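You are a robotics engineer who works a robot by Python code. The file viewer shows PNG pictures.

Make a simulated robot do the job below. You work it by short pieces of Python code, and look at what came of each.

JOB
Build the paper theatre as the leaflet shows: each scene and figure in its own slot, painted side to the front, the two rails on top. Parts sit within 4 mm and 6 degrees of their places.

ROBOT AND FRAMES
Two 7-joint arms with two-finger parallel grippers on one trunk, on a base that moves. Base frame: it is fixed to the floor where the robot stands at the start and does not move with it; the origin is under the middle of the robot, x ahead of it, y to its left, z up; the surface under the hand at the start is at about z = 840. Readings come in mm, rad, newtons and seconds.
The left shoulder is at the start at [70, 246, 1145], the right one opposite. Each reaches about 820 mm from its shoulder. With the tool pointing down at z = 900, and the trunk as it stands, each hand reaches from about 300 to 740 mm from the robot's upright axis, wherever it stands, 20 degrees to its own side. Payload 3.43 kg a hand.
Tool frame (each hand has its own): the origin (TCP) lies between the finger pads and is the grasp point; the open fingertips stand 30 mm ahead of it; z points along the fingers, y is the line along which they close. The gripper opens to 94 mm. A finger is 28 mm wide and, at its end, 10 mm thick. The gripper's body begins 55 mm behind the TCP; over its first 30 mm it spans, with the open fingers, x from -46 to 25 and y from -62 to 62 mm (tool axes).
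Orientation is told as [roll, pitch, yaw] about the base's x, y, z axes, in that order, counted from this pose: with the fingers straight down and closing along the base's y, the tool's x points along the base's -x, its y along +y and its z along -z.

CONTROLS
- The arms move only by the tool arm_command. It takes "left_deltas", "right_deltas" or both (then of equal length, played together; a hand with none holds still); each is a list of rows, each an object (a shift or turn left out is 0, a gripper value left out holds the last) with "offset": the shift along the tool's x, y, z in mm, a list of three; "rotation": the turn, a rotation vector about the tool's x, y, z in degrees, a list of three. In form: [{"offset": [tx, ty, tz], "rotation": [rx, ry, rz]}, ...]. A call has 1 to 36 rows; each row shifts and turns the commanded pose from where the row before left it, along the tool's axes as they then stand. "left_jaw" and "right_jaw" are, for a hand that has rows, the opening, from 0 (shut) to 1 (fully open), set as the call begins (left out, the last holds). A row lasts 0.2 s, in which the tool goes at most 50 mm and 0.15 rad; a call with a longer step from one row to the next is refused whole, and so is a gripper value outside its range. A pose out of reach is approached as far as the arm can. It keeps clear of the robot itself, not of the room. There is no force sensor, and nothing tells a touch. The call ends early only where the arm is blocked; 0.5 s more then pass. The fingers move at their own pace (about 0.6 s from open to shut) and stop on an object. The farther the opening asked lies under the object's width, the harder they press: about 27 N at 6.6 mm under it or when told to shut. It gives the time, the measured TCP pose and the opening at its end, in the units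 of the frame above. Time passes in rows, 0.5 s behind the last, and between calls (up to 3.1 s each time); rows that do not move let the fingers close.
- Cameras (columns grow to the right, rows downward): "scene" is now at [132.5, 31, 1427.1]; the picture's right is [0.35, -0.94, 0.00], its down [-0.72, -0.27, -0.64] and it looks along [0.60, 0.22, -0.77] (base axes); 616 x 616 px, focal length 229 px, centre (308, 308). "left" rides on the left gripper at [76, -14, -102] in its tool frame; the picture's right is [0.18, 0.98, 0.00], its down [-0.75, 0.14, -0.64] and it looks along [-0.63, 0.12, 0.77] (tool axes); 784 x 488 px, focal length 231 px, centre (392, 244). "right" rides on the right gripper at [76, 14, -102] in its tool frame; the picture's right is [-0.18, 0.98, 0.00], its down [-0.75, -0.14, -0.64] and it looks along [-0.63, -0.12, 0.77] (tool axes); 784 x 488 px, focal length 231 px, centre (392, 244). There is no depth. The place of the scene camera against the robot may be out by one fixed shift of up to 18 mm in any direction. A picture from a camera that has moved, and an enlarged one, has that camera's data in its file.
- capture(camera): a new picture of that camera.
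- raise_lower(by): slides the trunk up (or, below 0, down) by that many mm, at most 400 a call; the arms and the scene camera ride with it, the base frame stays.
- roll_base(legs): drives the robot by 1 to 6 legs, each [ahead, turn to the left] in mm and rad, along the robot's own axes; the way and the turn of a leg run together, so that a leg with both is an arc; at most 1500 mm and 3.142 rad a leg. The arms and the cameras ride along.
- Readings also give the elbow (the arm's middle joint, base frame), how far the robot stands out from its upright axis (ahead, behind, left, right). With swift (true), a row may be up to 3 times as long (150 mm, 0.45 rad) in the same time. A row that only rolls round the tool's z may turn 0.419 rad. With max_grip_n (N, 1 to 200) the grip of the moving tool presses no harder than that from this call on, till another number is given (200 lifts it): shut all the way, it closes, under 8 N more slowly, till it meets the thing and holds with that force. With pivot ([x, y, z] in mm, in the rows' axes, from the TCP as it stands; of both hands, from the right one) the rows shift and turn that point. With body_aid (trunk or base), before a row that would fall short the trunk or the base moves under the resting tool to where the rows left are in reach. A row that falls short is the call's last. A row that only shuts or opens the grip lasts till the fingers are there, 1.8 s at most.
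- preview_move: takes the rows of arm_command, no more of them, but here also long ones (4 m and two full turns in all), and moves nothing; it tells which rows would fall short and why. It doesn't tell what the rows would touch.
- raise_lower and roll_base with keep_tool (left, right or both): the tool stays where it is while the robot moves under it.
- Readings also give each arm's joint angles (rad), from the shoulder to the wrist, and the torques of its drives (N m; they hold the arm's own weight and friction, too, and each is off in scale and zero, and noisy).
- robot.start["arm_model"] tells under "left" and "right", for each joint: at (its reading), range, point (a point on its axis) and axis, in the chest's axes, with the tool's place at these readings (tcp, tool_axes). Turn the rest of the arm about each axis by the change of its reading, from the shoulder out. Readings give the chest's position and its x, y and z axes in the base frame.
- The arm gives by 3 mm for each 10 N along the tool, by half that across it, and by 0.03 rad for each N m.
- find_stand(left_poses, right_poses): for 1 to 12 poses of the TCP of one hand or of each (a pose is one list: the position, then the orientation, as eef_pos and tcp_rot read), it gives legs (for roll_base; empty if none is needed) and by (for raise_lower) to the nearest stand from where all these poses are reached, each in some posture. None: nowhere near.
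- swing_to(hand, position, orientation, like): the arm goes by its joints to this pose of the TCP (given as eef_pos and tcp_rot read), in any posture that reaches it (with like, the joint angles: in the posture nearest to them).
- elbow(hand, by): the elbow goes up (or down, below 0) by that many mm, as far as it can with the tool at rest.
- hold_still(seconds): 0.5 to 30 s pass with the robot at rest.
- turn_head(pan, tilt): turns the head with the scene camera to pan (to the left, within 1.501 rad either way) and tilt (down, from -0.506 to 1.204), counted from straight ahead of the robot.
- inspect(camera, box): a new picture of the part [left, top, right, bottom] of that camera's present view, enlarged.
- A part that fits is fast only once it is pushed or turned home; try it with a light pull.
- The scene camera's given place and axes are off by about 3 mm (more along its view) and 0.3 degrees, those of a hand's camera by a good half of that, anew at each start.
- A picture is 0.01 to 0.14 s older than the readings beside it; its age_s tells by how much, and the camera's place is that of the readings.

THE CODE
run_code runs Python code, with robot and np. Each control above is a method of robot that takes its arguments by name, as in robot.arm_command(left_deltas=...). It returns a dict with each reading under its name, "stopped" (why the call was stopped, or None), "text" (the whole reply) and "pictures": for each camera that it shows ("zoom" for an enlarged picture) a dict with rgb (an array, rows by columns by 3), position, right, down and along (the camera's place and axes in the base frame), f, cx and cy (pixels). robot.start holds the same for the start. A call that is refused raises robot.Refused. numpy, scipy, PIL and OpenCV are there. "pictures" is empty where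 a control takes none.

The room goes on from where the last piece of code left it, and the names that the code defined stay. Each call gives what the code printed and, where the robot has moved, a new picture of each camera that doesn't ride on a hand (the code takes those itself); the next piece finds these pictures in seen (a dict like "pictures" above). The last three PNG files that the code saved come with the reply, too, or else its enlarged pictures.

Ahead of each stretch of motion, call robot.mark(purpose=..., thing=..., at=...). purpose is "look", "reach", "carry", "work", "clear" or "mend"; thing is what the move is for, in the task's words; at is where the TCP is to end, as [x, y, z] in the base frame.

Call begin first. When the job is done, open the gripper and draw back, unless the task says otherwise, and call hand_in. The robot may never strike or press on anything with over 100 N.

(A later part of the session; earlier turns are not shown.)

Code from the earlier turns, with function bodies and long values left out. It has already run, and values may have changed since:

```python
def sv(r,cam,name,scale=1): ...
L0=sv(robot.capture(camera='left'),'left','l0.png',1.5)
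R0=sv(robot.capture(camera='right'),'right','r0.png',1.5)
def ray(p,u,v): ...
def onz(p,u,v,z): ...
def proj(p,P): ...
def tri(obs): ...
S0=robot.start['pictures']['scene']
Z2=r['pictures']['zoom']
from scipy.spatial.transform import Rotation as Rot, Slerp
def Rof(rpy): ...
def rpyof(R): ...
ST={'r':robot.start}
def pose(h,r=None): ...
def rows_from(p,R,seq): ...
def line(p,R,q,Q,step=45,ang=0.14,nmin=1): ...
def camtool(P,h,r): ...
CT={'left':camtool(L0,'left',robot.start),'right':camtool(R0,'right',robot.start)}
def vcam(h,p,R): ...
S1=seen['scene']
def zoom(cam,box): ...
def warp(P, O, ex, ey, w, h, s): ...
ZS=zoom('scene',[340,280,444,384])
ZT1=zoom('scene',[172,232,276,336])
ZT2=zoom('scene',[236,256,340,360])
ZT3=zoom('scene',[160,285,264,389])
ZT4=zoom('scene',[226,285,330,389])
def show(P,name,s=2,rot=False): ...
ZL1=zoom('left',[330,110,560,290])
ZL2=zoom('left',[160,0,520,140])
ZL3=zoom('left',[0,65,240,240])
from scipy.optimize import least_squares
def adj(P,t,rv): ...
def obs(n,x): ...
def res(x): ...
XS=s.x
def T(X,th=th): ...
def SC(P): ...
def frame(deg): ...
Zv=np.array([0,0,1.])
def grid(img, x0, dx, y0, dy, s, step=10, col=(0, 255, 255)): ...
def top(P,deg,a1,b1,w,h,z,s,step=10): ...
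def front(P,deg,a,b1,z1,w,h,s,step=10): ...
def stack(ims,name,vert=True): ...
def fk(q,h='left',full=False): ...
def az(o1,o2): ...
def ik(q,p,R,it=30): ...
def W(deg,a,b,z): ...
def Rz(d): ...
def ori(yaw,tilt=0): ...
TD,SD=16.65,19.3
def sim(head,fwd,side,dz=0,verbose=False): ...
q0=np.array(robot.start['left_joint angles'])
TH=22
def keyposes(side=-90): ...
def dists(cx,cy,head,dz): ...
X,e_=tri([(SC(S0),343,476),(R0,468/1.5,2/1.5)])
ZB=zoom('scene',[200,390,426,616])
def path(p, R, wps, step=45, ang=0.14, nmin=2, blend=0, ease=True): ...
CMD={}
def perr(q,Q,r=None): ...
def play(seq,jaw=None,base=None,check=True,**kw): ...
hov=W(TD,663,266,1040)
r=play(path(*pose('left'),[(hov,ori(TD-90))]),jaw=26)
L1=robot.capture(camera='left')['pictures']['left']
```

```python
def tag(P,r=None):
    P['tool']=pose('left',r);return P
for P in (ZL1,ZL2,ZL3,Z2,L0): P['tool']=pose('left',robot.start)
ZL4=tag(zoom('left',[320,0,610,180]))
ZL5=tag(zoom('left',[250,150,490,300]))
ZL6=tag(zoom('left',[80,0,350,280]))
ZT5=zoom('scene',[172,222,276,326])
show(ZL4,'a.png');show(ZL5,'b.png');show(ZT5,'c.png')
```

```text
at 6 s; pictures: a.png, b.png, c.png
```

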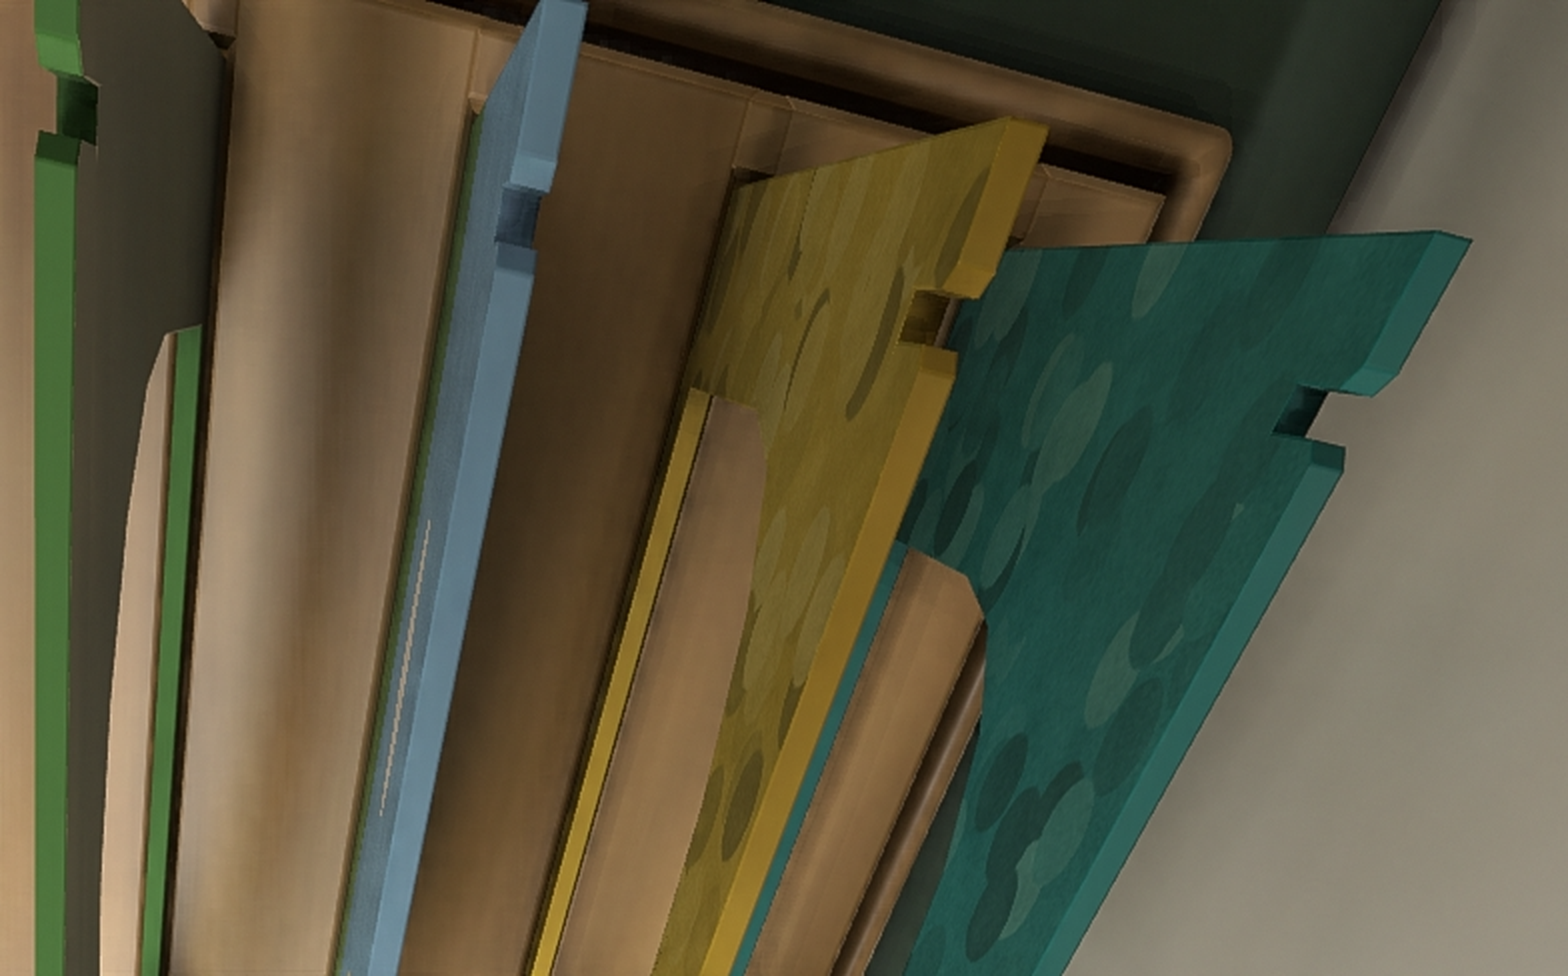

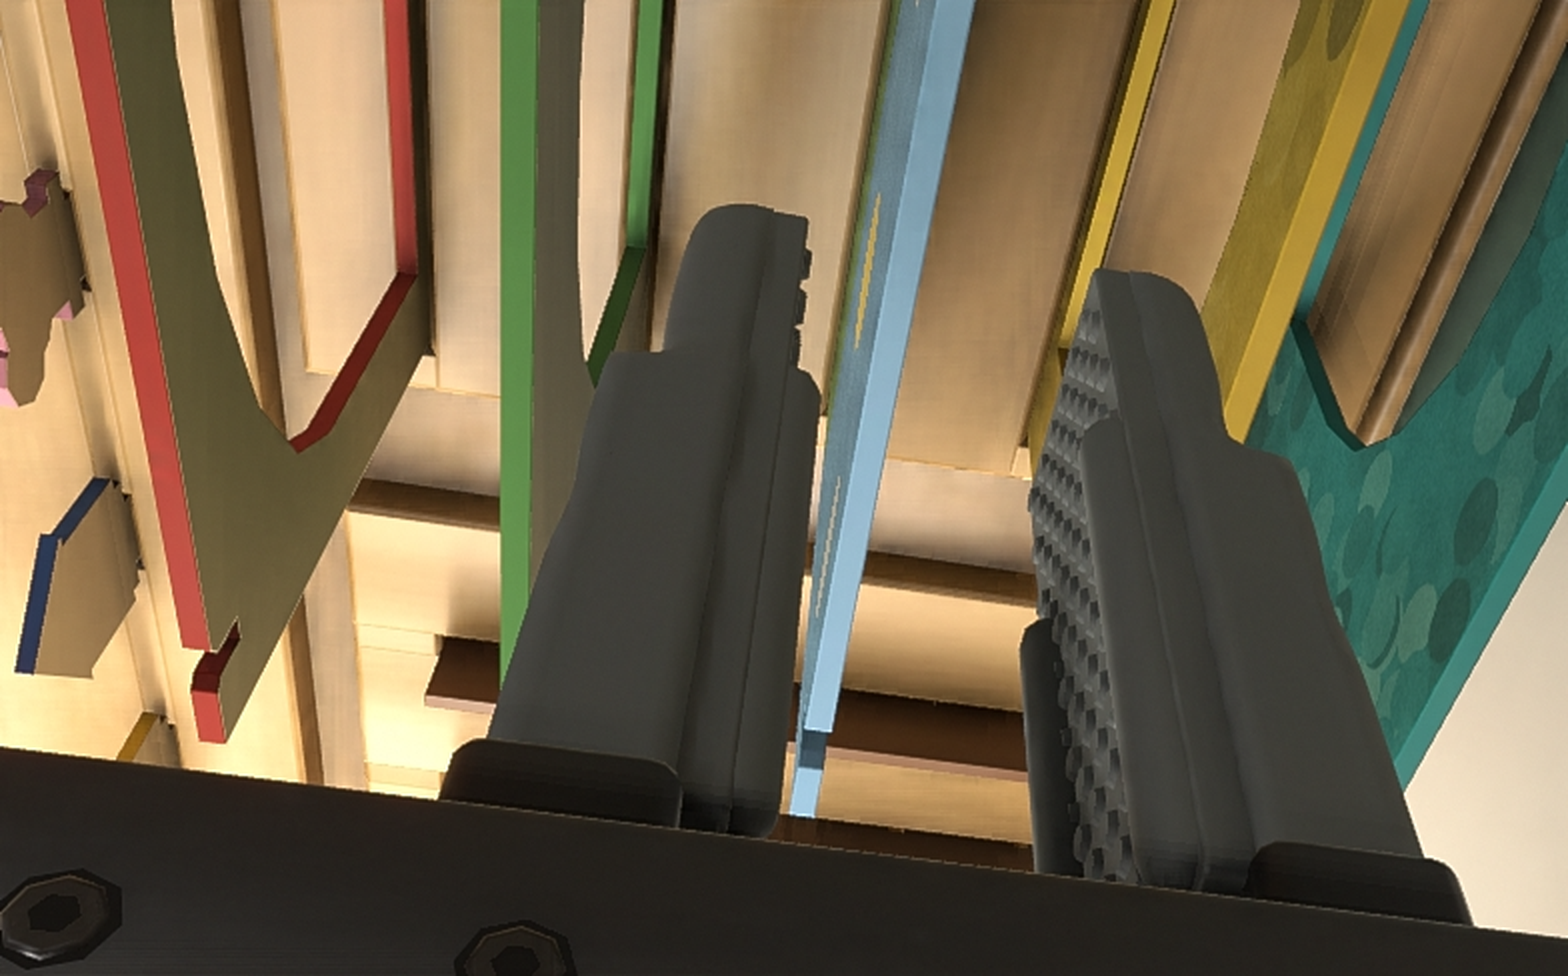

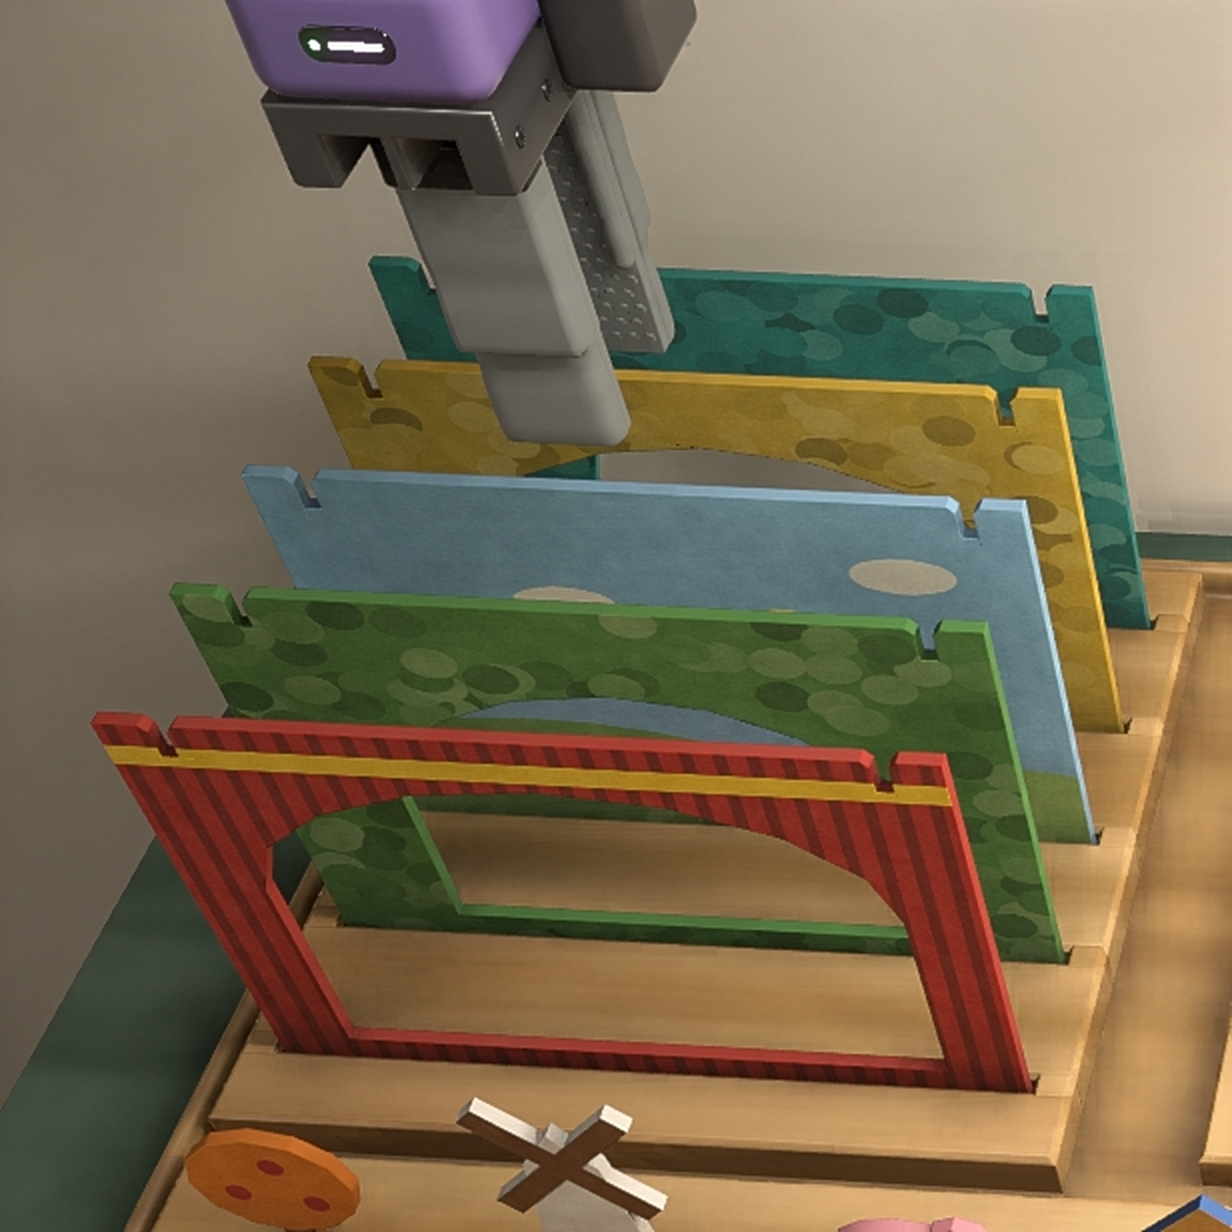

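```python
for P in (ZS,ZT1,ZT2,ZT3,ZT4,ZT5,S0,S1): P['kind']='s0'
for P in (ZL1,ZL2,ZL3,ZL4,ZL5,ZL6,Z2,L0): P['kind']='l'
pts={
'stFL':[(ZS,125,891),(ZL3,603,66)],
'stBR':[(ZS,928,254),(ZL3,532,930)],
'stFLb':[(ZS,114,927),(ZL3,677,60)],
'sl1':[(ZS,335,829),(ZL3,468,192)],
'sl2':[(ZS,451,694),(ZL3,504,391)],
'sl3':[(ZS,651,698),(ZL3,340,423)],
'sl4':[(ZS,404,349),(ZL3,838,771)],
'redTR':[(ZT5,942,763),(ZL1,230,453),(ZL5,200,741)],
'redTL':[(ZT5,92,722),(ZL1,1274,350)],
'grTR':[(ZT5,986,630),(ZL1,279,637)],
'grTL':[(ZT5,171,592),(ZL1,1211,555)],
'skyTR':[(ZT5,1023,509),(ZL1,318,787),(ZL5,791,815)],
'skyTL':[(ZT5,242,474),(ZL4,542,-5)],
'yeTR':[(ZT5,1057,397),(ZL1,353,908)],
'yeTL':[(ZT5,308,364),(ZL4,1009,116)],
'tealTL':[(ZT5,368,263),(ZL4,1438,231)],
'rackFR':[(ZT1,1055,1045),(ZL1,241,159)],
'rackFL':[(ZT1,208,1001),(ZL1,1115,57)],
'housepk':[(ZT2,441,808),(ZL2,537,497),(ZL5,17,670)],
'railrackFR':[(ZT2,941,787),(ZL2,332,678)],
'railrackFL':[(ZT2,443,759),(ZL2,702,632)],
'railRtop':[(ZT2,784,657),(ZL2,441,754)],
'railLtop':[(ZT2,592,646),(ZL2,597,738),(ZL5,426,697)],
'redwinR':[(ZT5,945,1066),(ZL1,371,245),(ZL5,397,271)],
}
toolpts=[(ZL5,806,218,[14,-13,30]),(ZL5,1098,268,[14,13,30]),(ZL1,918,490,[14,47.2,30]),(ZL1,88,345,[14,-47.2,30])]
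CAL={'l':np.zeros(6),'s0':XS.copy()}
def C(P,cal=None):
    cal=cal or CAL;k=P['kind'];x=cal[k]
    if k=='l':
        R=P['tool'][1];return adj(P,R@x[:3],R@x[3:6])
    return adj(P,x[:3],x[3:6])
def res(x):
    cal={'l':x[:6],'s0':x[6:12]};o=[]
    for n in pts:
        ob=[(C(P,cal),u/2,v/2) for P,u,v in pts[n]];X,_=tri(ob)
        for P,u,v in ob:o+=list((proj(P,X)-[u,v])/0.8)
    for P,u,v,t in toolpts:
        p,R=P['tool'];o+=list((proj(C(P,cal),p+R@(np.array(t)+[x[12],np.sign(t[1])*x[13],x[14]]))-[u/2,v/2])/1.5)
    return np.r_[o,x[:3]/1.5,x[3:6]/0.003,x[6:9]/10,x[9:12]/0.005,x[12:]/0.7]
s=least_squares(res,np.zeros(15),x_scale=[1,1,1,.001,.001,.001]*2+[1,1,1],loss='soft_l1');x=s.x
CAL={'l':x[:6],'s0':x[6:12]};print(x[:3],np.degrees(x[3:6]),x[6:9],np.degrees(x[9:12]),x[12:])
for n in pts:
    X,e_=tri([(C(P),u/2,v/2) for P,u,v in pts[n]]);print(n,T(X,np.radians(SD if n[:2] in('st','sl') else TD)),e_)
print(res(x)[-15-8:-15])
```

```text
[-0.05 -1.11  1.22] [-0.16 -0.02 -0.14] [ 4.64 -7.95 -5.86] [-0.11 -0.21  0.11] [ 0.07  0.66 -0.25]
stFL [ 439.61 -133.94  858.22] [0.3, 0.4]
stBR [ 639.75 -373.09  859.04] [0.6, 0.3]
stFLb [ 439.75 -133.98  840.37] [0.3, 0.4]
sl1 [ 455.61 -183.79  860.33] [0.2, 0.0]
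sl2 [ 493.35 -217.13  860.19] [0.2, 0.0]
sl3 [ 493.69 -265.36  859.97] [0.1, 0.1]
sl4 [ 601.2  -222.95  859.97] [0.4, 0.3]
redTR [568.1  165.4  978.47] [0.7, 0.3, 0.7]
redTL [568.06 365.74 977.49] [0.4, 0.6]
grTR [613.69 165.24 977.99] [0.5, 0.5]
grTL [614.05 366.34 976.79] [0.2, 0.2]
skyTR [658.06 165.43 978.69] [0.1, 0.4, 0.3]
skyTL [657.04 365.11 978.42] [0.1, 0.1]
yeTR [703.09 166.02 978.35] [0.4, 0.3]
yeTL [702.18 365.42 978.51] [0.1, 0.3]
tealTL [747.29 365.68 978.66] [0.4, 1.1]
rackFR [545.81 153.82 856.29] [0.4, 0.3]
rackFL [544.84 377.67 855.15] [0.4, 0.4]
housepk [498.44 102.13 907.18] [0.7, 0.9, 0.2]
railrackFR [551.78 -12.66 854.02] [0.7, 0.6]
railrackFL [550.88 117.07 853.57] [0.7, 0.5]
railRtop [571.35  28.83 880.39] [2.1, 1.7]
railLtop [573.69  79.34 876.4 ] [0.6, 0.7, 0.8]
redwinR [568.26 185.72 865.47] [0.5, 0.8, 1.0]
[-3.16 -0.18 -5.72 -0.5   0.88  0.14  1.28  0.44]
at 6 s; pictures: none, as the robot has not moved
```

```python
def intool(P,u,v,z=None,x=None,y=None):
    o,d=ray(C(P),u,v);p,R=P['tool'];o=R.T@(o-p);d=R.T@d
    k,val=(2,z) if z is not None else ((0,x) if x is not None else (1,y))
    return o+d*(val-o[k])/d[k]
for P,u,v,t in toolpts: print(t,intool(P,u/2,v/2,z=30))
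for P in (ZL1,ZL4,ZL5,ZL6):
    p,R=P['tool'];print(R.T@(P['position']-p),P['f'],P['cx'],P['cy'],P['age_s'])
print([intool(ZL5,u/2,v/2,z=1039.2-978.5) for u,v in [(928,0),(974,0),(806,728),(832,731)]])
def toolview(P,z,x0=30,y0=-60,w=120,h=70,s=10):
    p,R=P['tool'];img=warp(C(P),p+R@np.array([x0,y0,z]),R[:,1],-R[:,0],w,h,s);return grid(img,y0,1,x0,-1,s,5)
L1['kind']='l';L1['tool']=pose('left')
stack([toolview(ZL5,30),toolview(ZL1,30)],'a.png')
```

```text
[14, -13, 30] [ 14.04 -12.78  30.  ]
[14, 13, 30] [14.07 15.38 30.  ]
[14, 47.2, 30] [13.95 47.65 30.  ]
[14, -47.2, 30] [ 14.03 -48.33  30.  ]
[  76.81  -14.22 -102.39] 625.3 248.3 363.3 0.037
[  76.82  -12.51 -102.4 ] 623.5 194.6 659.6 0.04
[  76.82  -12.51 -102.4 ] 750.4 463.6 305.8 0.04
[  76.82  -12.51 -102.4 ] 402.0 683.2 425.3 0.04
[array([25.96, -3.28, 60.7 ]), array([26.84,  1.46, 60.7 ]), array([-81.99,  -1.58,  60.7 ]), array([-81.91,   2.35,  60.7 ])]
at 6 s; pictures: a.png
```

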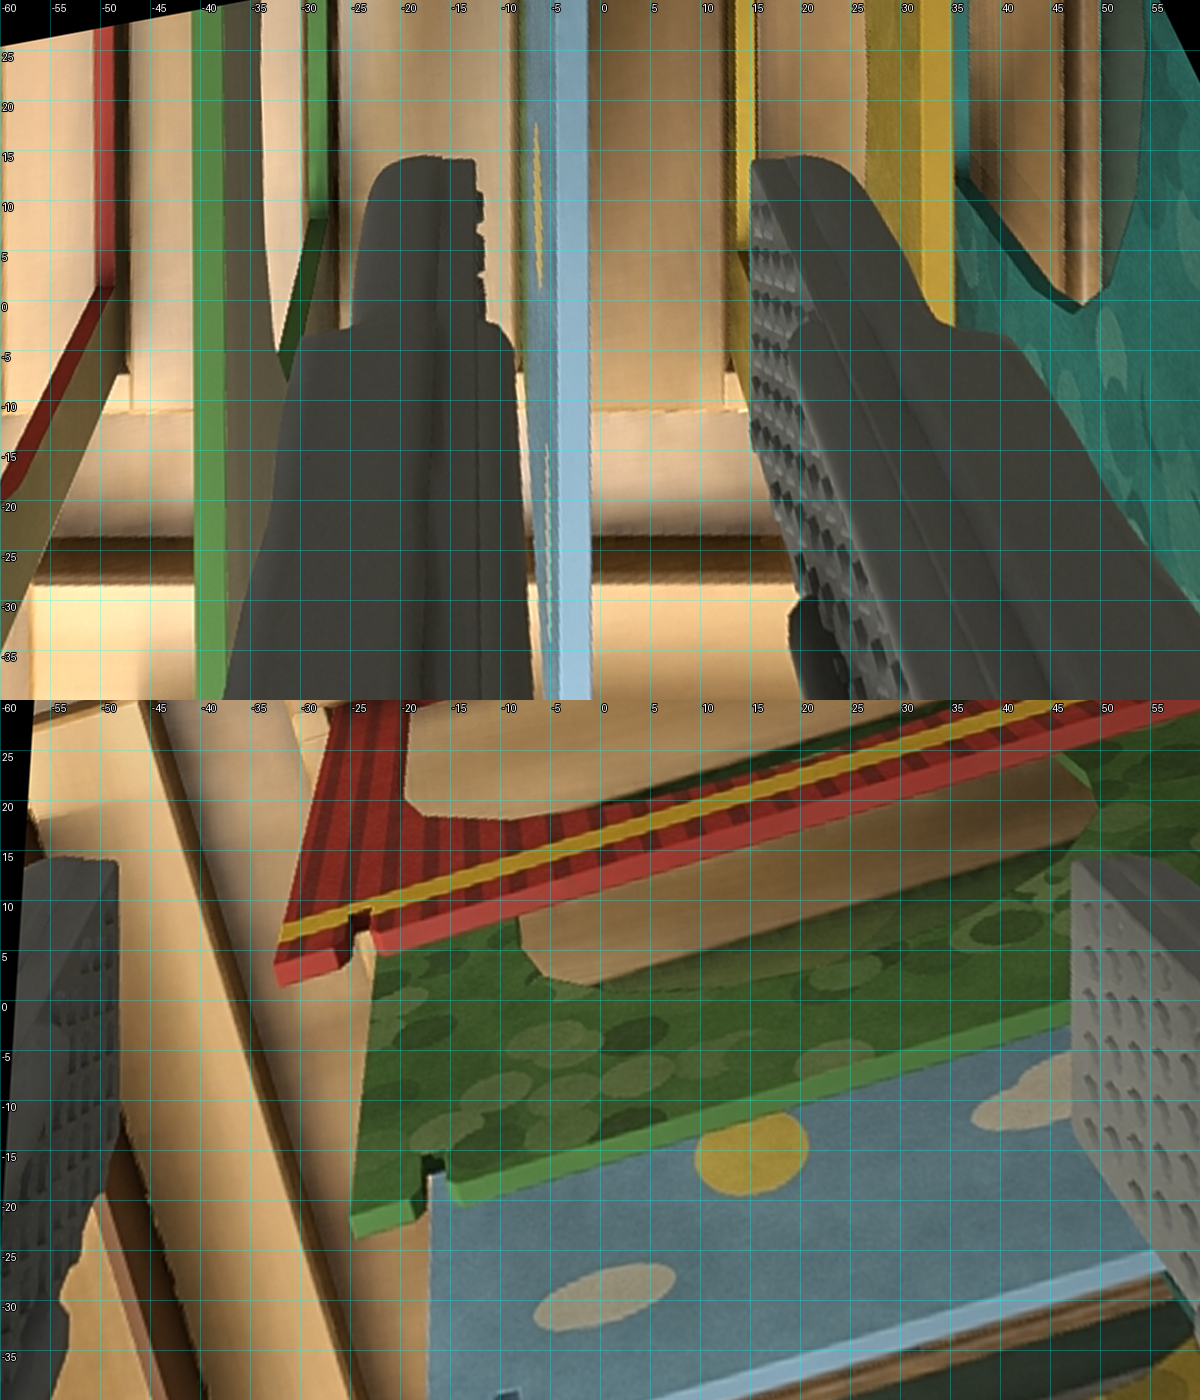

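```python
c=robot.capture(camera='left');print(c['text']);print(c.keys())
def toolof(P):
    t,M=CT['left'];Wm=np.array([P['right'],P['down'],P['along']]).T
    R=Wm@np.linalg.inv(M);U,_,Vt=np.linalg.svd(R);R=U@Vt
    return np.array(P['position'])-R@t,R
print(toolof(c['pictures']['left'])[0],rpyof(toolof(c['pictures']['left'])[1]),toolof(ZL5)[0],toolof(ZL1)[0])
```

```text
taken
dict_keys(['stopped', 'text', 'taken', 'pictures'])
[ 557.5   445.01 1039.21] [-0.    0.   -1.28] [ 557.5   445.01 1039.21] [ 448.3   365.81 1102.2 ]
at 6 s; pictures: none, as the robot has not moved
```

```python
def now():
    return toolof(robot.capture(camera='left')['pictures']['left'])
def lz(box=None):
    P=zoom('left',box) if box is not None else robot.capture(camera='left')['pictures']['left']
    P['kind']='l';P['tool']=toolof(P);return P
for P in (ZL1,ZL2,ZL3,ZL4,ZL5,ZL6,Z2,L0,L1): P['tool']=toolof(P)
s=least_squares(res,np.zeros(15),x_scale=[1,1,1,.001,.001,.001]*2+[1,1,1],loss='soft_l1');x=s.x
CAL={'l':x[:6],'s0':x[6:12]};print(x[:3],np.degrees(x[3:6]),x[6:9],np.degrees(x[9:12]),x[12:])
for n in pts:
    X,e_=tri([(C(P),u/2,v/2) for P,u,v in pts[n]]);print(n,T(X,np.radians(SD if n[:2] in('st','sl') else TD)),e_)
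for P,u,v,t in toolpts: print(t,intool(P,u/2,v/2,z=30))
print([intool(ZL5,u/2,v/2,z=1039.2-978.5) for u,v in [(928,0),(974,0),(806,728),(832,731)]])
print([intool(ZL4,u/2,v/2,z=1039.2-978.5) for u,v in [(494,276),(533,279),(364,975),(402,975)]])
print(T(ZL5['tool'][0],np.radians(TD)),np.degrees(rpyof(ZL5['tool'][1])))
```

```text
[ 0.33 -0.45  0.29] [-0.1  -0.05 -0.03] [ 3.41 -7.33 -4.43] [-0.15 -0.23  0.01] [-0.08  1.09 -0.08]
stFL [ 438.81 -134.    859.12] [0.3, 0.4]
stBR [ 638.68 -373.7   860.29] [0.5, 0.3]
stFLb [ 438.95 -134.06  841.26] [0.3, 0.4]
sl1 [ 454.74 -183.93  861.3 ] [0.2, 0.0]
sl2 [ 492.44 -217.37  861.21] [0.2, 0.0]
sl3 [ 492.69 -265.64  861.06] [0.0, 0.1]
sl4 [ 600.41 -223.39  861.01] [0.4, 0.2]
redTR [568.04 165.52 979.2 ] [0.7, 0.4, 0.5]
redTL [568.2  366.   978.23] [0.4, 0.6]
grTR [613.69 165.3  978.7 ] [0.6, 0.6]
grTL [614.16 366.48 977.6 ] [0.2, 0.3]
skyTR [658.19 165.4  979.37] [0.1, 0.2, 0.2]
skyTL [657.6  365.45 978.9 ] [0.1, 0.1]
yeTR [703.23 165.92 979.06] [0.4, 0.3]
yeTL [702.83 365.67 978.98] [0.1, 0.2]
tealTL [748.   365.83 979.16] [0.5, 1.2]
rackFR [545.66 153.87 856.92] [0.4, 0.3]
rackFL [545.06 377.93 855.68] [0.4, 0.4]
housepk [498.12 102.24 907.94] [0.7, 0.8, 0.2]
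railrackFR [551.31 -12.84 854.81] [0.7, 0.6]
railrackFL [550.67 117.06 854.22] [0.8, 0.5]
railRtop [570.99  28.69 881.16] [2.1, 1.7]
railLtop [573.44  79.26 877.1 ] [0.5, 0.6, 0.7]
redwinR [568.2  185.79 866.06] [0.6, 0.8, 1.1]
[14, -13, 30] [ 13.86 -14.2   30.  ]
[14, 13, 30] [13.9  14.15 30.  ]
[14, 47.2, 30] [13.72 48.46 30.  ]
[14, -47.2, 30] [ 13.93 -48.19  30.  ]
[array([25.92, -4.71, 60.7 ]), array([26.81,  0.06, 60.7 ]), array([-82.73,  -3.1 ,  60.7 ]), array([-82.64,   0.86,  60.7 ])]
[array([79.05, -4.07, 60.7 ]), array([79.54, -0.17, 60.7 ]), array([ 3.59, -4.16, 60.7 ]), array([ 4.55,  1.01, 60.7 ])]
[ 661.63  266.62 1039.21] [ -0.04   0.07 -73.62]
at 6 s; pictures: none, as the robot has not moved
```

```python
def play(seq,jaw=None,base=None,check=True,quiet=False,**kw):
    p,R=base or now()
    rows=rows_from(p,R,seq)
    if check:
        t=robot.preview_move(left_deltas=rows)['text']
        if not t.startswith('every'): print('NOT MOVED:',t);raise RuntimeError('out of reach')
    if jaw is not None: kw['left_jaw']=float(jaw/94.4)
    r=robot.arm_command(left_deltas=rows,**kw);ST['r']=r;CMD['left']=seq[-1]
    dp0,_=perr(*seq[-1]);p,R=now()
    dp=p-seq[-1][0];dr=Rot.from_matrix(R@seq[-1][1].T).as_rotvec(degrees=True);M=Rz(-18)
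    print('rows',len(rows),'stop',r['stopped'],'err(a,b,z)',M@dp,M@dr,'(at reply',M@dp0,') gap',r['left_finger_gap'],'\n   q',np.array(r['left_joint angles']),'tq',np.array(r['left_joint torques']),'elbow',r['left_elbow'],'t',r['clock'])
    if r['stopped']: print(r['text'])
    return r
def go(wps,jaw=None,step=45,blend=0,nmin=2,ang=0.14,**kw):
    b=now();return play(path(*b,wps,step=step,blend=blend,nmin=nmin,ang=ang),jaw=jaw,base=b,**kw)
TY=16.8
r=go([(W(TD,660.0,265.5,991),ori(TY-90))],step=20)
ZL7=lz([250,100,500,290]);show(ZL7,'a.png',1.5)
```

```text
rows 4 stop None err(a,b,z) [ 1.04 -1.05 -1.25] [0.12 0.01 0.03] (at reply [0.18 0.07 0.6 ] ) gap 26.0 
   q [ 2.44  0.42 -0.11  1.34  0.06 -1.23 -1.16] tq [18.42 -3.66  1.32 -5.09 -0.2   0.17  0.07] elbow [263.3, 367.6, 1327.3] t 7.2
at 7 s; pictures: scene, a.png
```

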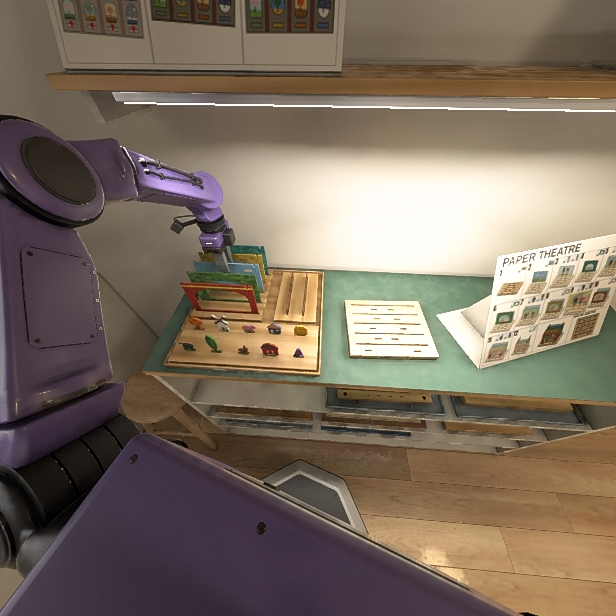

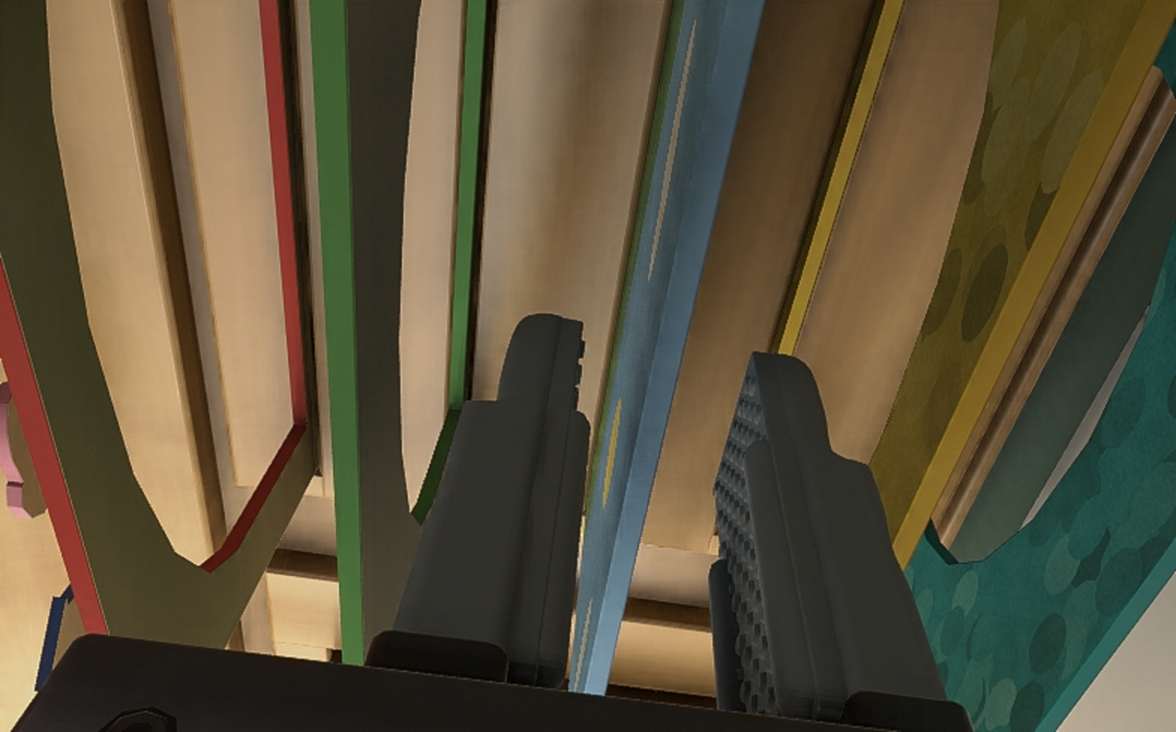

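```python
print(T(ZL7['tool'][0],np.radians(TD)))
for i in range(3):
    p,R=now();print(T(p,np.radians(TD)),np.degrees(rpyof(R)))
ZL7=lz([250,100,500,290])
p,R=ZL7['tool']
toolview(ZL7,p[2]-979.1,x0=40,y0=-30,w=60,h=90,s=12).save('a.png')
```

```text
[661.06 264.47 989.75]
[661.06 264.47 989.75] [ -0.01   0.12 -73.17]
[661.06 264.47 989.75] [ -0.01   0.12 -73.17]
[661.06 264.47 989.75] [ -0.01   0.12 -73.17]
at 7 s; pictures: a.png
```

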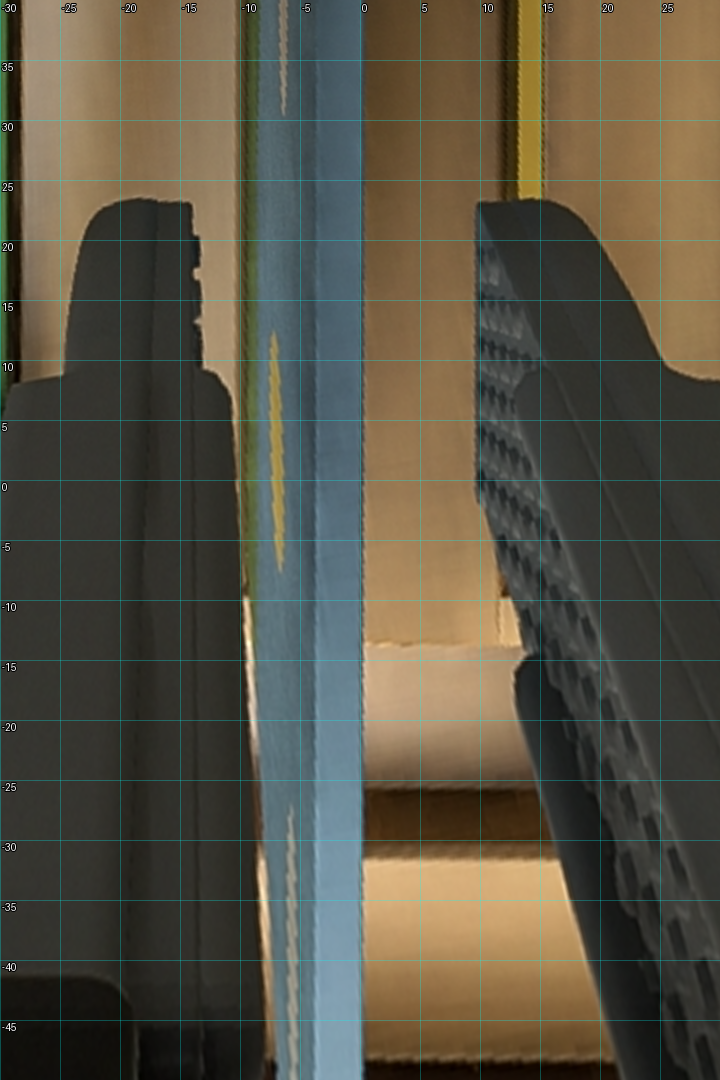

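```python
p,R=now();q=p+R@np.array([0,-1.8,0])
r=play([(q,R),(q,R)],jaw=8)
r=play([now()],jaw=0)
ZL8=lz([250,0,520,290]);show(ZL8,'a.png',1.5)
print(T(ZL8['tool'][0],np.radians(TD)))
```

```text
rows 2 stop None err(a,b,z) [1.46 1.07 2.25] [-0.04  0.02  0.04] (at reply [-0.83  0.83  1.85] ) gap 8.1 
   q [ 2.44  0.42 -0.12  1.35  0.06 -1.22 -1.16] tq [19.29 -4.28  1.15 -5.01 -0.13  0.06  0.16] elbow [264.8, 367.3, 1325.0] t 7.8
rows 1 stop None err(a,b,z) [-0.58  0.35  0.15] [-0.18 -0.06  0.04] (at reply [-2.45  0.23 -0.09] ) gap 3.5 
   q [ 2.44  0.42 -0.12  1.35  0.06 -1.22 -1.17] tq [18.73 -4.29  1.48 -4.99  0.17  0.22  0.13] elbow [262.8, 366.9, 1325.3] t 8.4
[660.11 265.91 992.14]
at 8 s; pictures: scene, a.png
```

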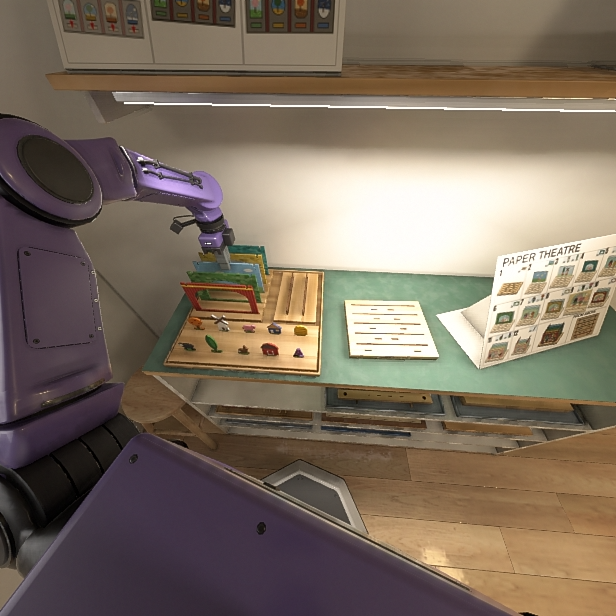

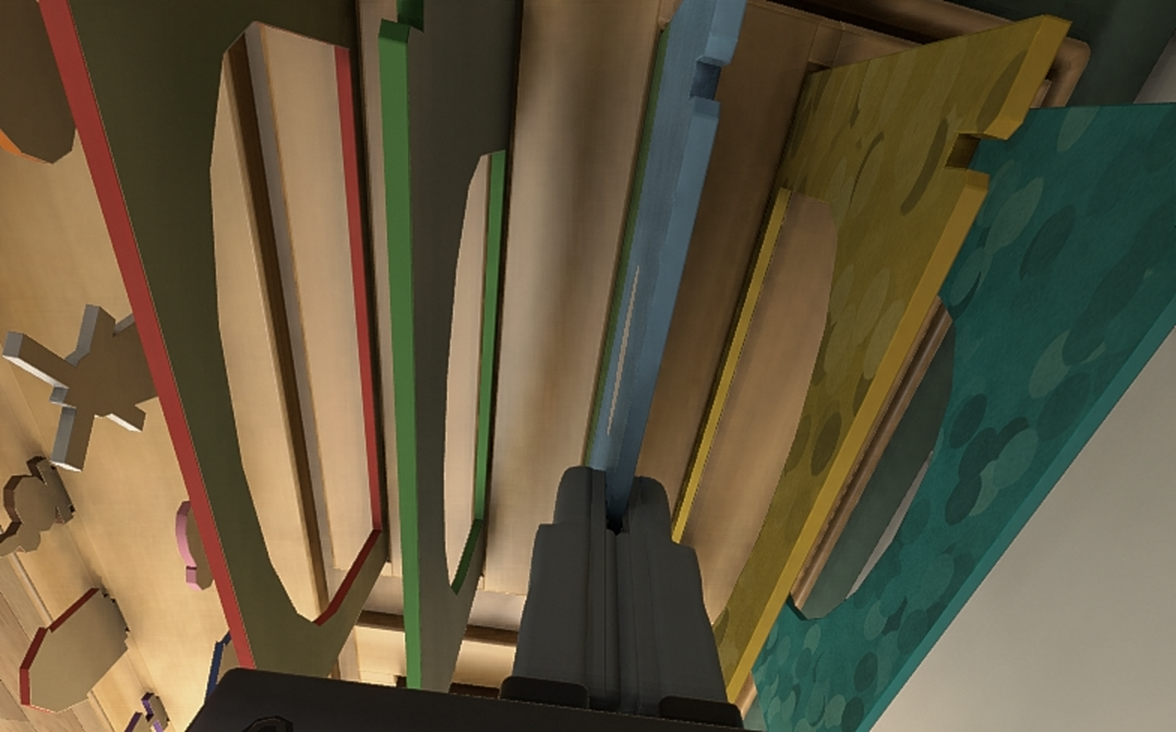

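```python
ims=[top(C(P),TD,720,370,160,170,979,5,10) for P in (ZL4,ZL7,ZL8)]
stack(ims[:2],'a.png',vert=False);stack(ims[1:],'b.png',vert=False)
print(ST['r']['text'])
print({k:v for k,v in ST['r']['pictures'].items()}.keys())
for k,P in ST['r']['pictures'].items(): print(k,P['position'],P['age_s'])
print(S0['position'],S1['position'],ZT5['position'],seen['scene']['position'])
```

```text
clock: 8.4
left_eef_pos: [554.5, 443.2, 991.9]
left_tcp_rot: [0.0, -0.003, -1.277]
left_finger_gap: 3.5
left_joint angles: [2.442, 0.422, -0.115, 1.347, 0.061, -1.223, -1.166]
left_joint torques: [18.73, -4.29, 1.48, -4.99, 0.17, 0.22, 0.13]
left_elbow: [262.8, 366.9, 1325.3]
right_eef_pos: [482.5, -532.5, 1070.3]
right_tcp_rot: [0.007, -0.9, -0.106]
right_finger_gap: 94.2
right_joint angles: [1.21, 1.943, 1.972, 2.032, 1.243, 0.81, -3.014]
right_joint torques: [5.23, 5.39, 8.32, -1.15, -0.13, -0.45, -0.17]
right_elbow: [-0.4, -526.5, 1184.2]
left joints allow a turn about the tool's z of: [2.443, -4.712]
trunk travel left (down, up): [-725.0, 115.0]
robot x, y, heading: [-0.2, 0.7, 0.002]
stands out: [609.0, 272.0, 540.0, 594.0]
chest position: [-1.3, -0.8, 1143.9]
chest axes: [[1.0, 0.0, 0.0001], [0.0, 1.0, 0.0], [-0.0001, 0.0, 1.0]]
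head pan, tilt: [0.36, 0.881]
dict_keys([])
[ 132.5   31.  1427.1] [ 132.4   30.9 1426.5] [ 132.3   30.7 1426.5] [ 132.3   30.9 1426.5]
at 8 s; pictures: a.png, b.png
```

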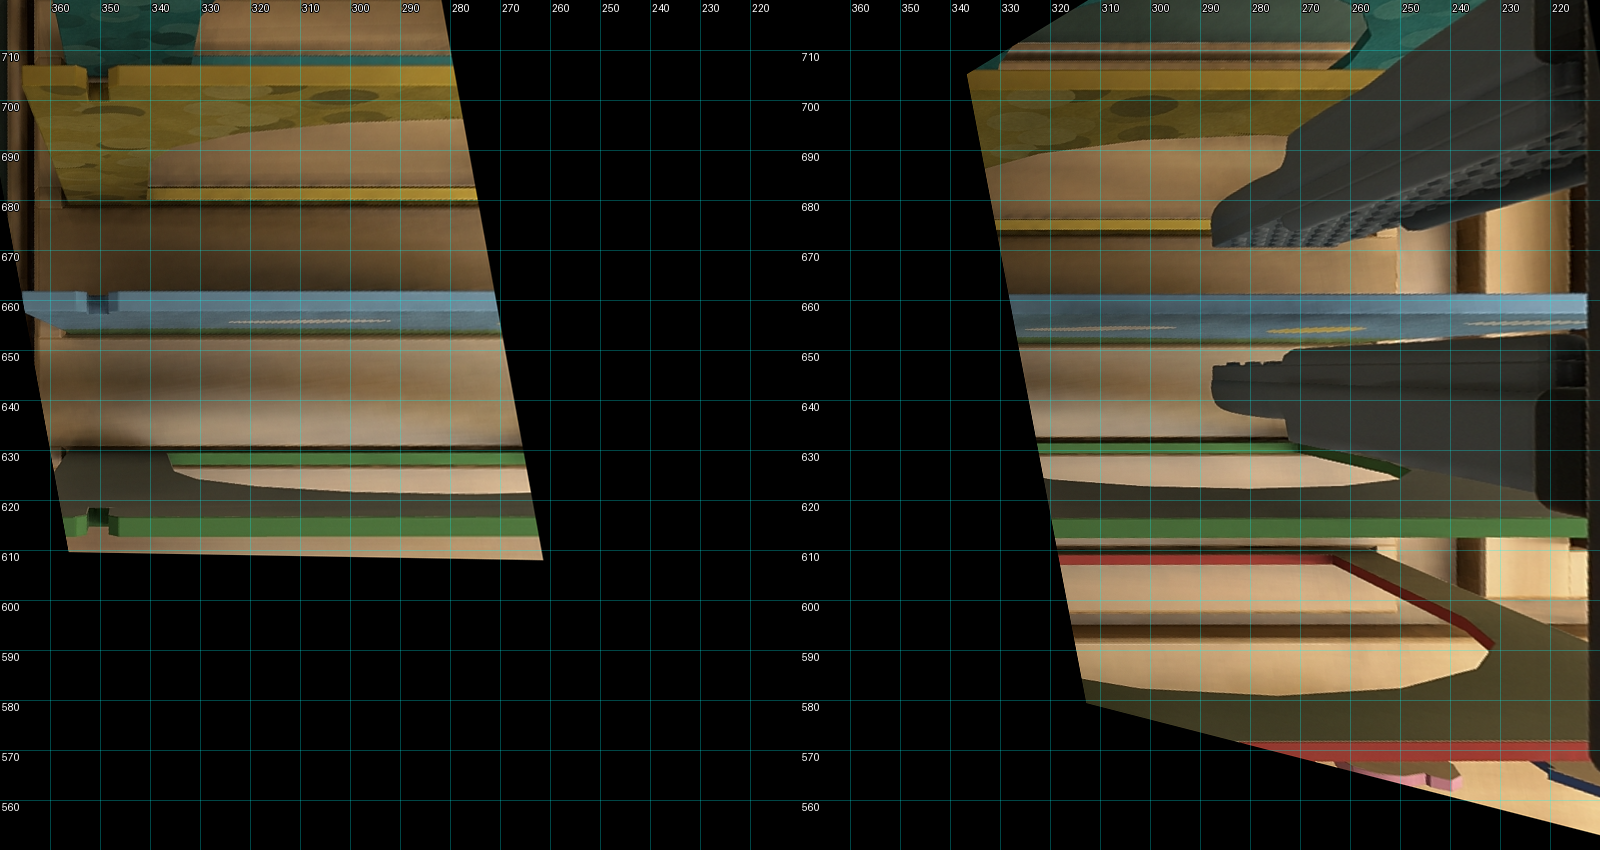

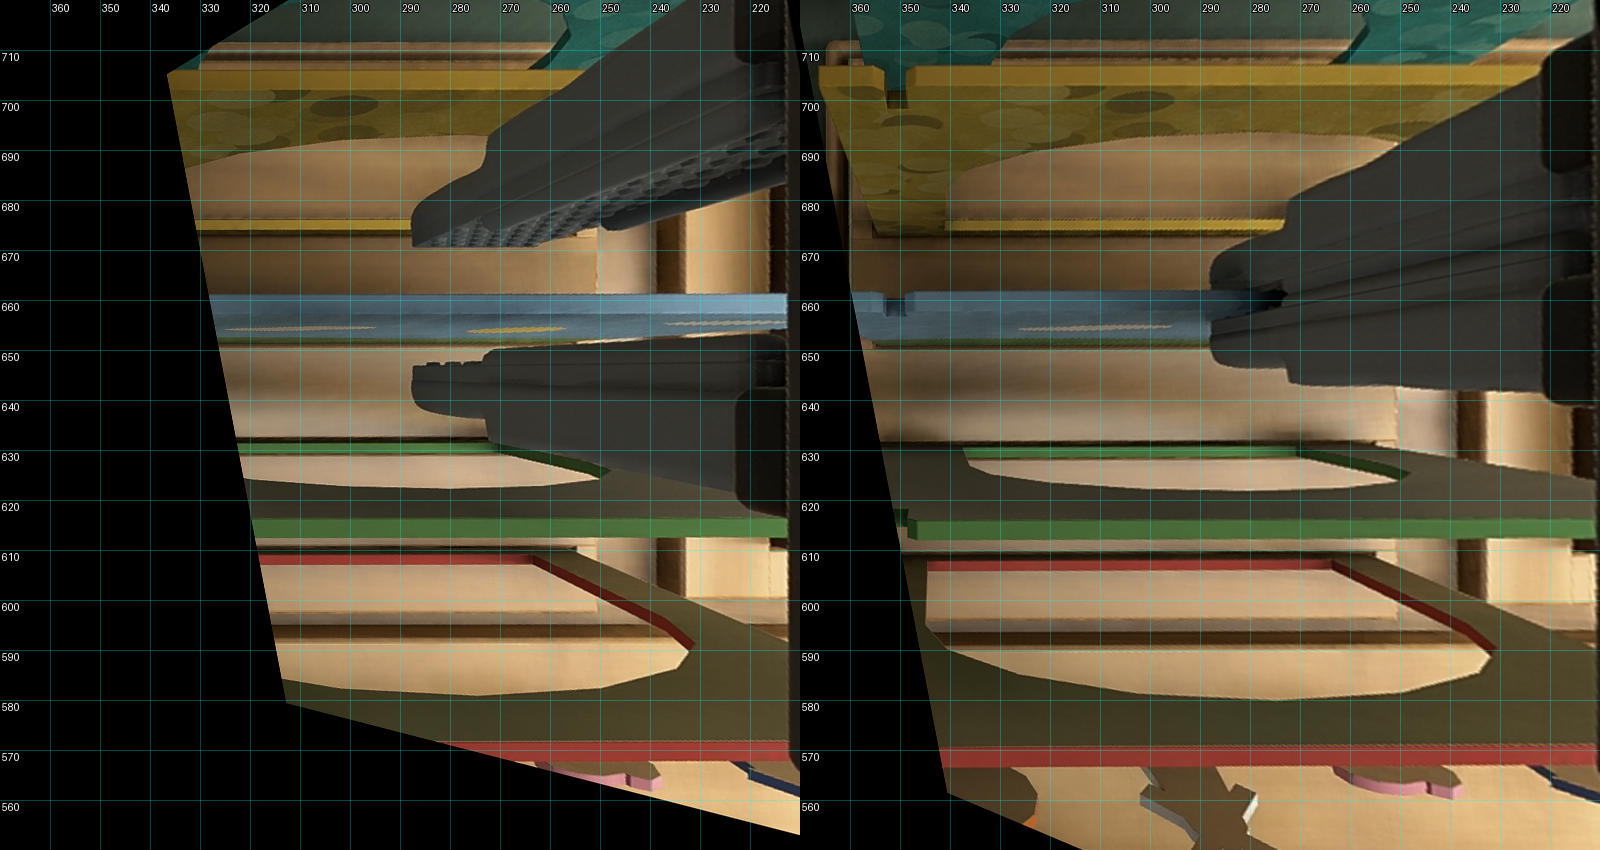

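```python
def rp(): return pose('left')
def go(wps,jaw=None,step=45,blend=0,nmin=2,ang=0.14,base=None,**kw):
    b=base or est();return play(path(*b,wps,step=step,blend=blend,nmin=nmin,ang=ang),jaw=jaw,base=b,**kw)
def est():
    p1,R1=now();p2,R2=rp()
    return (p1+p2)/2,R1@Rot.from_rotvec(Rot.from_matrix(R1.T@R2).as_rotvec()/2).as_matrix()
p,R=est();print(T(p,np.radians(TD)))
ea,eb=frame(TY)
robot.mark(purpose='carry',thing='sky scene',at=list(map(float,W(SD,620,-254,992))))
seq=path(p,R,[(p+Zv*18,R)],step=12,ease=False)+path(p+Zv*18,R,[(p+Zv*55,R),(p+Zv*58-eb*245,R),(W(TD,420,10,1085),R)],blend=25)
print(np.array([T(s[0],np.radians(TD)) for s in seq]))
r=play(seq,base=(p,R))
```

```text
[659.17 265.82 992.02]
[[ 659.17  265.82 1001.02]
 [ 659.17  265.82 1010.02]
 [ 659.18  263.43 1034.8 ]
 [ 659.28  226.1  1047.51]
 [ 659.39  183.91 1048.02]
 [ 659.5   141.72 1048.54]
 [ 659.61   99.54 1049.06]
 [ 659.72   57.35 1049.57]
 [ 645.03   21.54 1052.16]
 [ 603.51   18.28 1058.23]
 [ 561.81   16.4  1064.32]
 [ 520.1    14.52 1070.4 ]
 [ 478.39   12.64 1076.48]
 [ 436.68   10.75 1082.57]
 [ 420.     10.   1085.  ]]
rows 15 stop None err(a,b,z) [-0.33 -3.47  2.04] [ 0.05 -0.06  0.02] (at reply [-0.35 -3.9   1.3 ] ) gap 3.5 
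   q [ 2.96  0.21  0.47  2.06  0.03 -1.22 -0.34] tq [11.    1.79  1.63 -5.36  0.   -0.09  0.15] elbow [144.3, 291.4, 1421.7] t 12.0
at 12 s; pictures: scene
```

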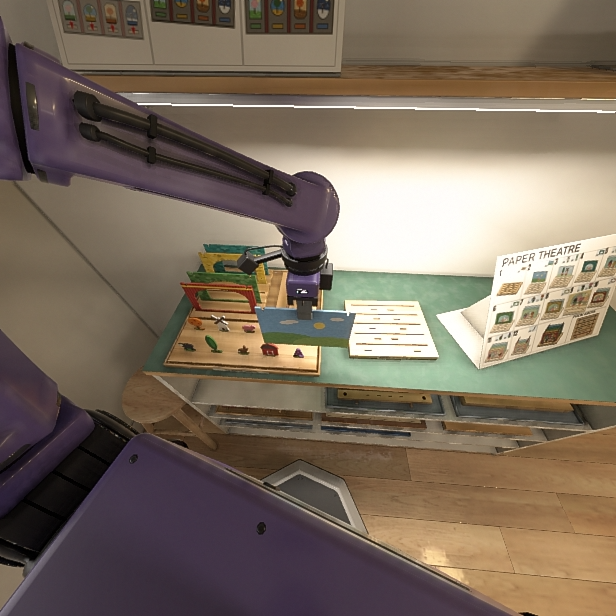

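```python
ZSK=zoom('scene',[250,265,362,377]);ZSK['kind']='s0';ZSK['tool']=est()
robot.mark(purpose='carry',thing='sky scene',at=[500.,-127.,1085.])
r=robot.roll_base(legs=[[0,-1.105],[181.6,0],[0,0.870]]);ST['r']=r
print(r['text'])
```

```text
clock: 18.8
left_eef_pos: [495.3, -145.7, 1086.1]
left_tcp_rot: [0.001, -0.001, -1.547]
left_finger_gap: 3.5
left_joint angles: [2.957, 0.223, 0.483, 2.058, 0.012, -1.225, -0.318]
left_joint torques: [10.98, 1.54, 1.88, -5.0, -0.11, 0.1, 0.05]
left_elbow: [300.9, 86.9, 1418.8]
right_eef_pos: [401.5, -801.5, 1070.1]
right_tcp_rot: [0.005, -0.901, -0.371]
right_finger_gap: 94.2
right_joint angles: [1.215, 1.943, 1.969, 2.033, 1.237, 0.812, -3.012]
right_joint torques: [5.51, 5.58, 8.25, -0.9, -0.05, -0.51, -0.18]
right_elbow: [-64.4, -668.9, 1184.1]
trunk travel left (down, up): [-725.0, 115.0]
robot x, y, heading: [75.0, -166.1, -0.267]
stands out: [520.0, 272.0, 363.0, 595.0]
chest position: [76.0, -160.6, 1145.6]
chest axes: [[0.964, -0.266, 0.0], [0.266, 0.964, 0.0004], [-0.0001, -0.0004, 1.0]]
head pan, tilt: [0.36, 0.881]
at 19 s; pictures: scene, 084_zoom.png
```

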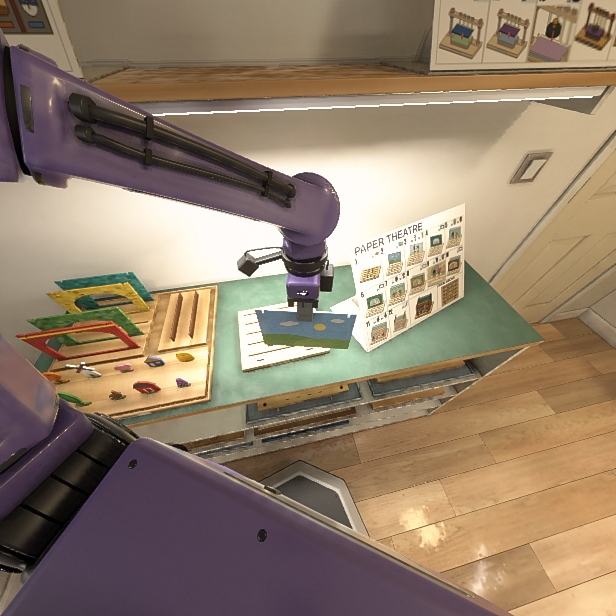

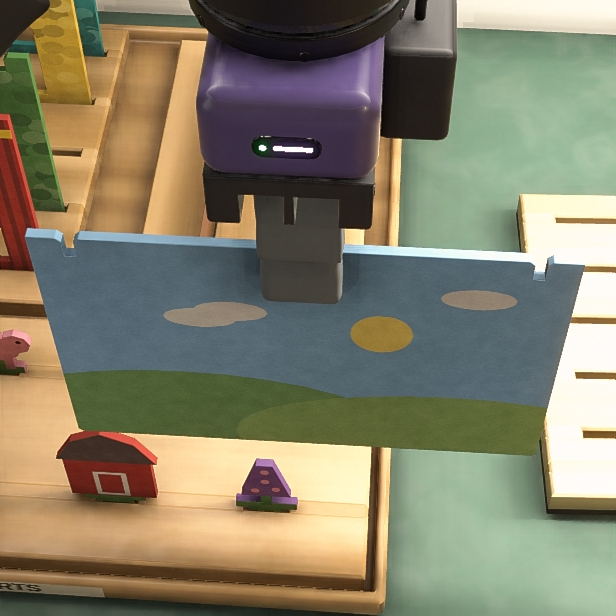

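```python
def C(P,cal=None):
    cal=cal or CAL;k=P['kind']
    if k=='l':
        x=cal['l'];R=P['tool'][1];Q=adj(P,R@x[:3],R@x[3:6])
    else:
        x=cal['s0'];H=Rz(np.degrees(P.get('head',0.0)));Q=adj(P,H@x[:3],H@x[3:6])
    if 'fix' in P: Q=adj(Q,P['fix'][:3],P['fix'][3:])
    return Q
def sz(box):
    P=zoom('scene',box);P['kind']='s0';P['head']=ST['r']['robot x, y, heading'][2];P['tool']=est();return P
def sbox(X,half=52):
    c=proj(robot.capture(camera='scene')['pictures']['scene'],X);c=np.clip(c,half,616-half)
    return [c[0]-half,c[1]-half,c[0]+half,c[1]+half]
def heldview(P,s=6):
    p,R=P['tool'];img=warp(C(P),p+R@np.array([115,-2,-5]),-R[:,0],R[:,2],230,165,s);return grid(img,115,-1,-5,1,s,10)
heldview(ZSK).save('a.png')
ZS2=sz([232,285,336,389]);top(C(ZS2),SD,650,-125,260,225,860.5,5).save('b.png')
```

```text
at 19 s; pictures: a.png, b.png
```

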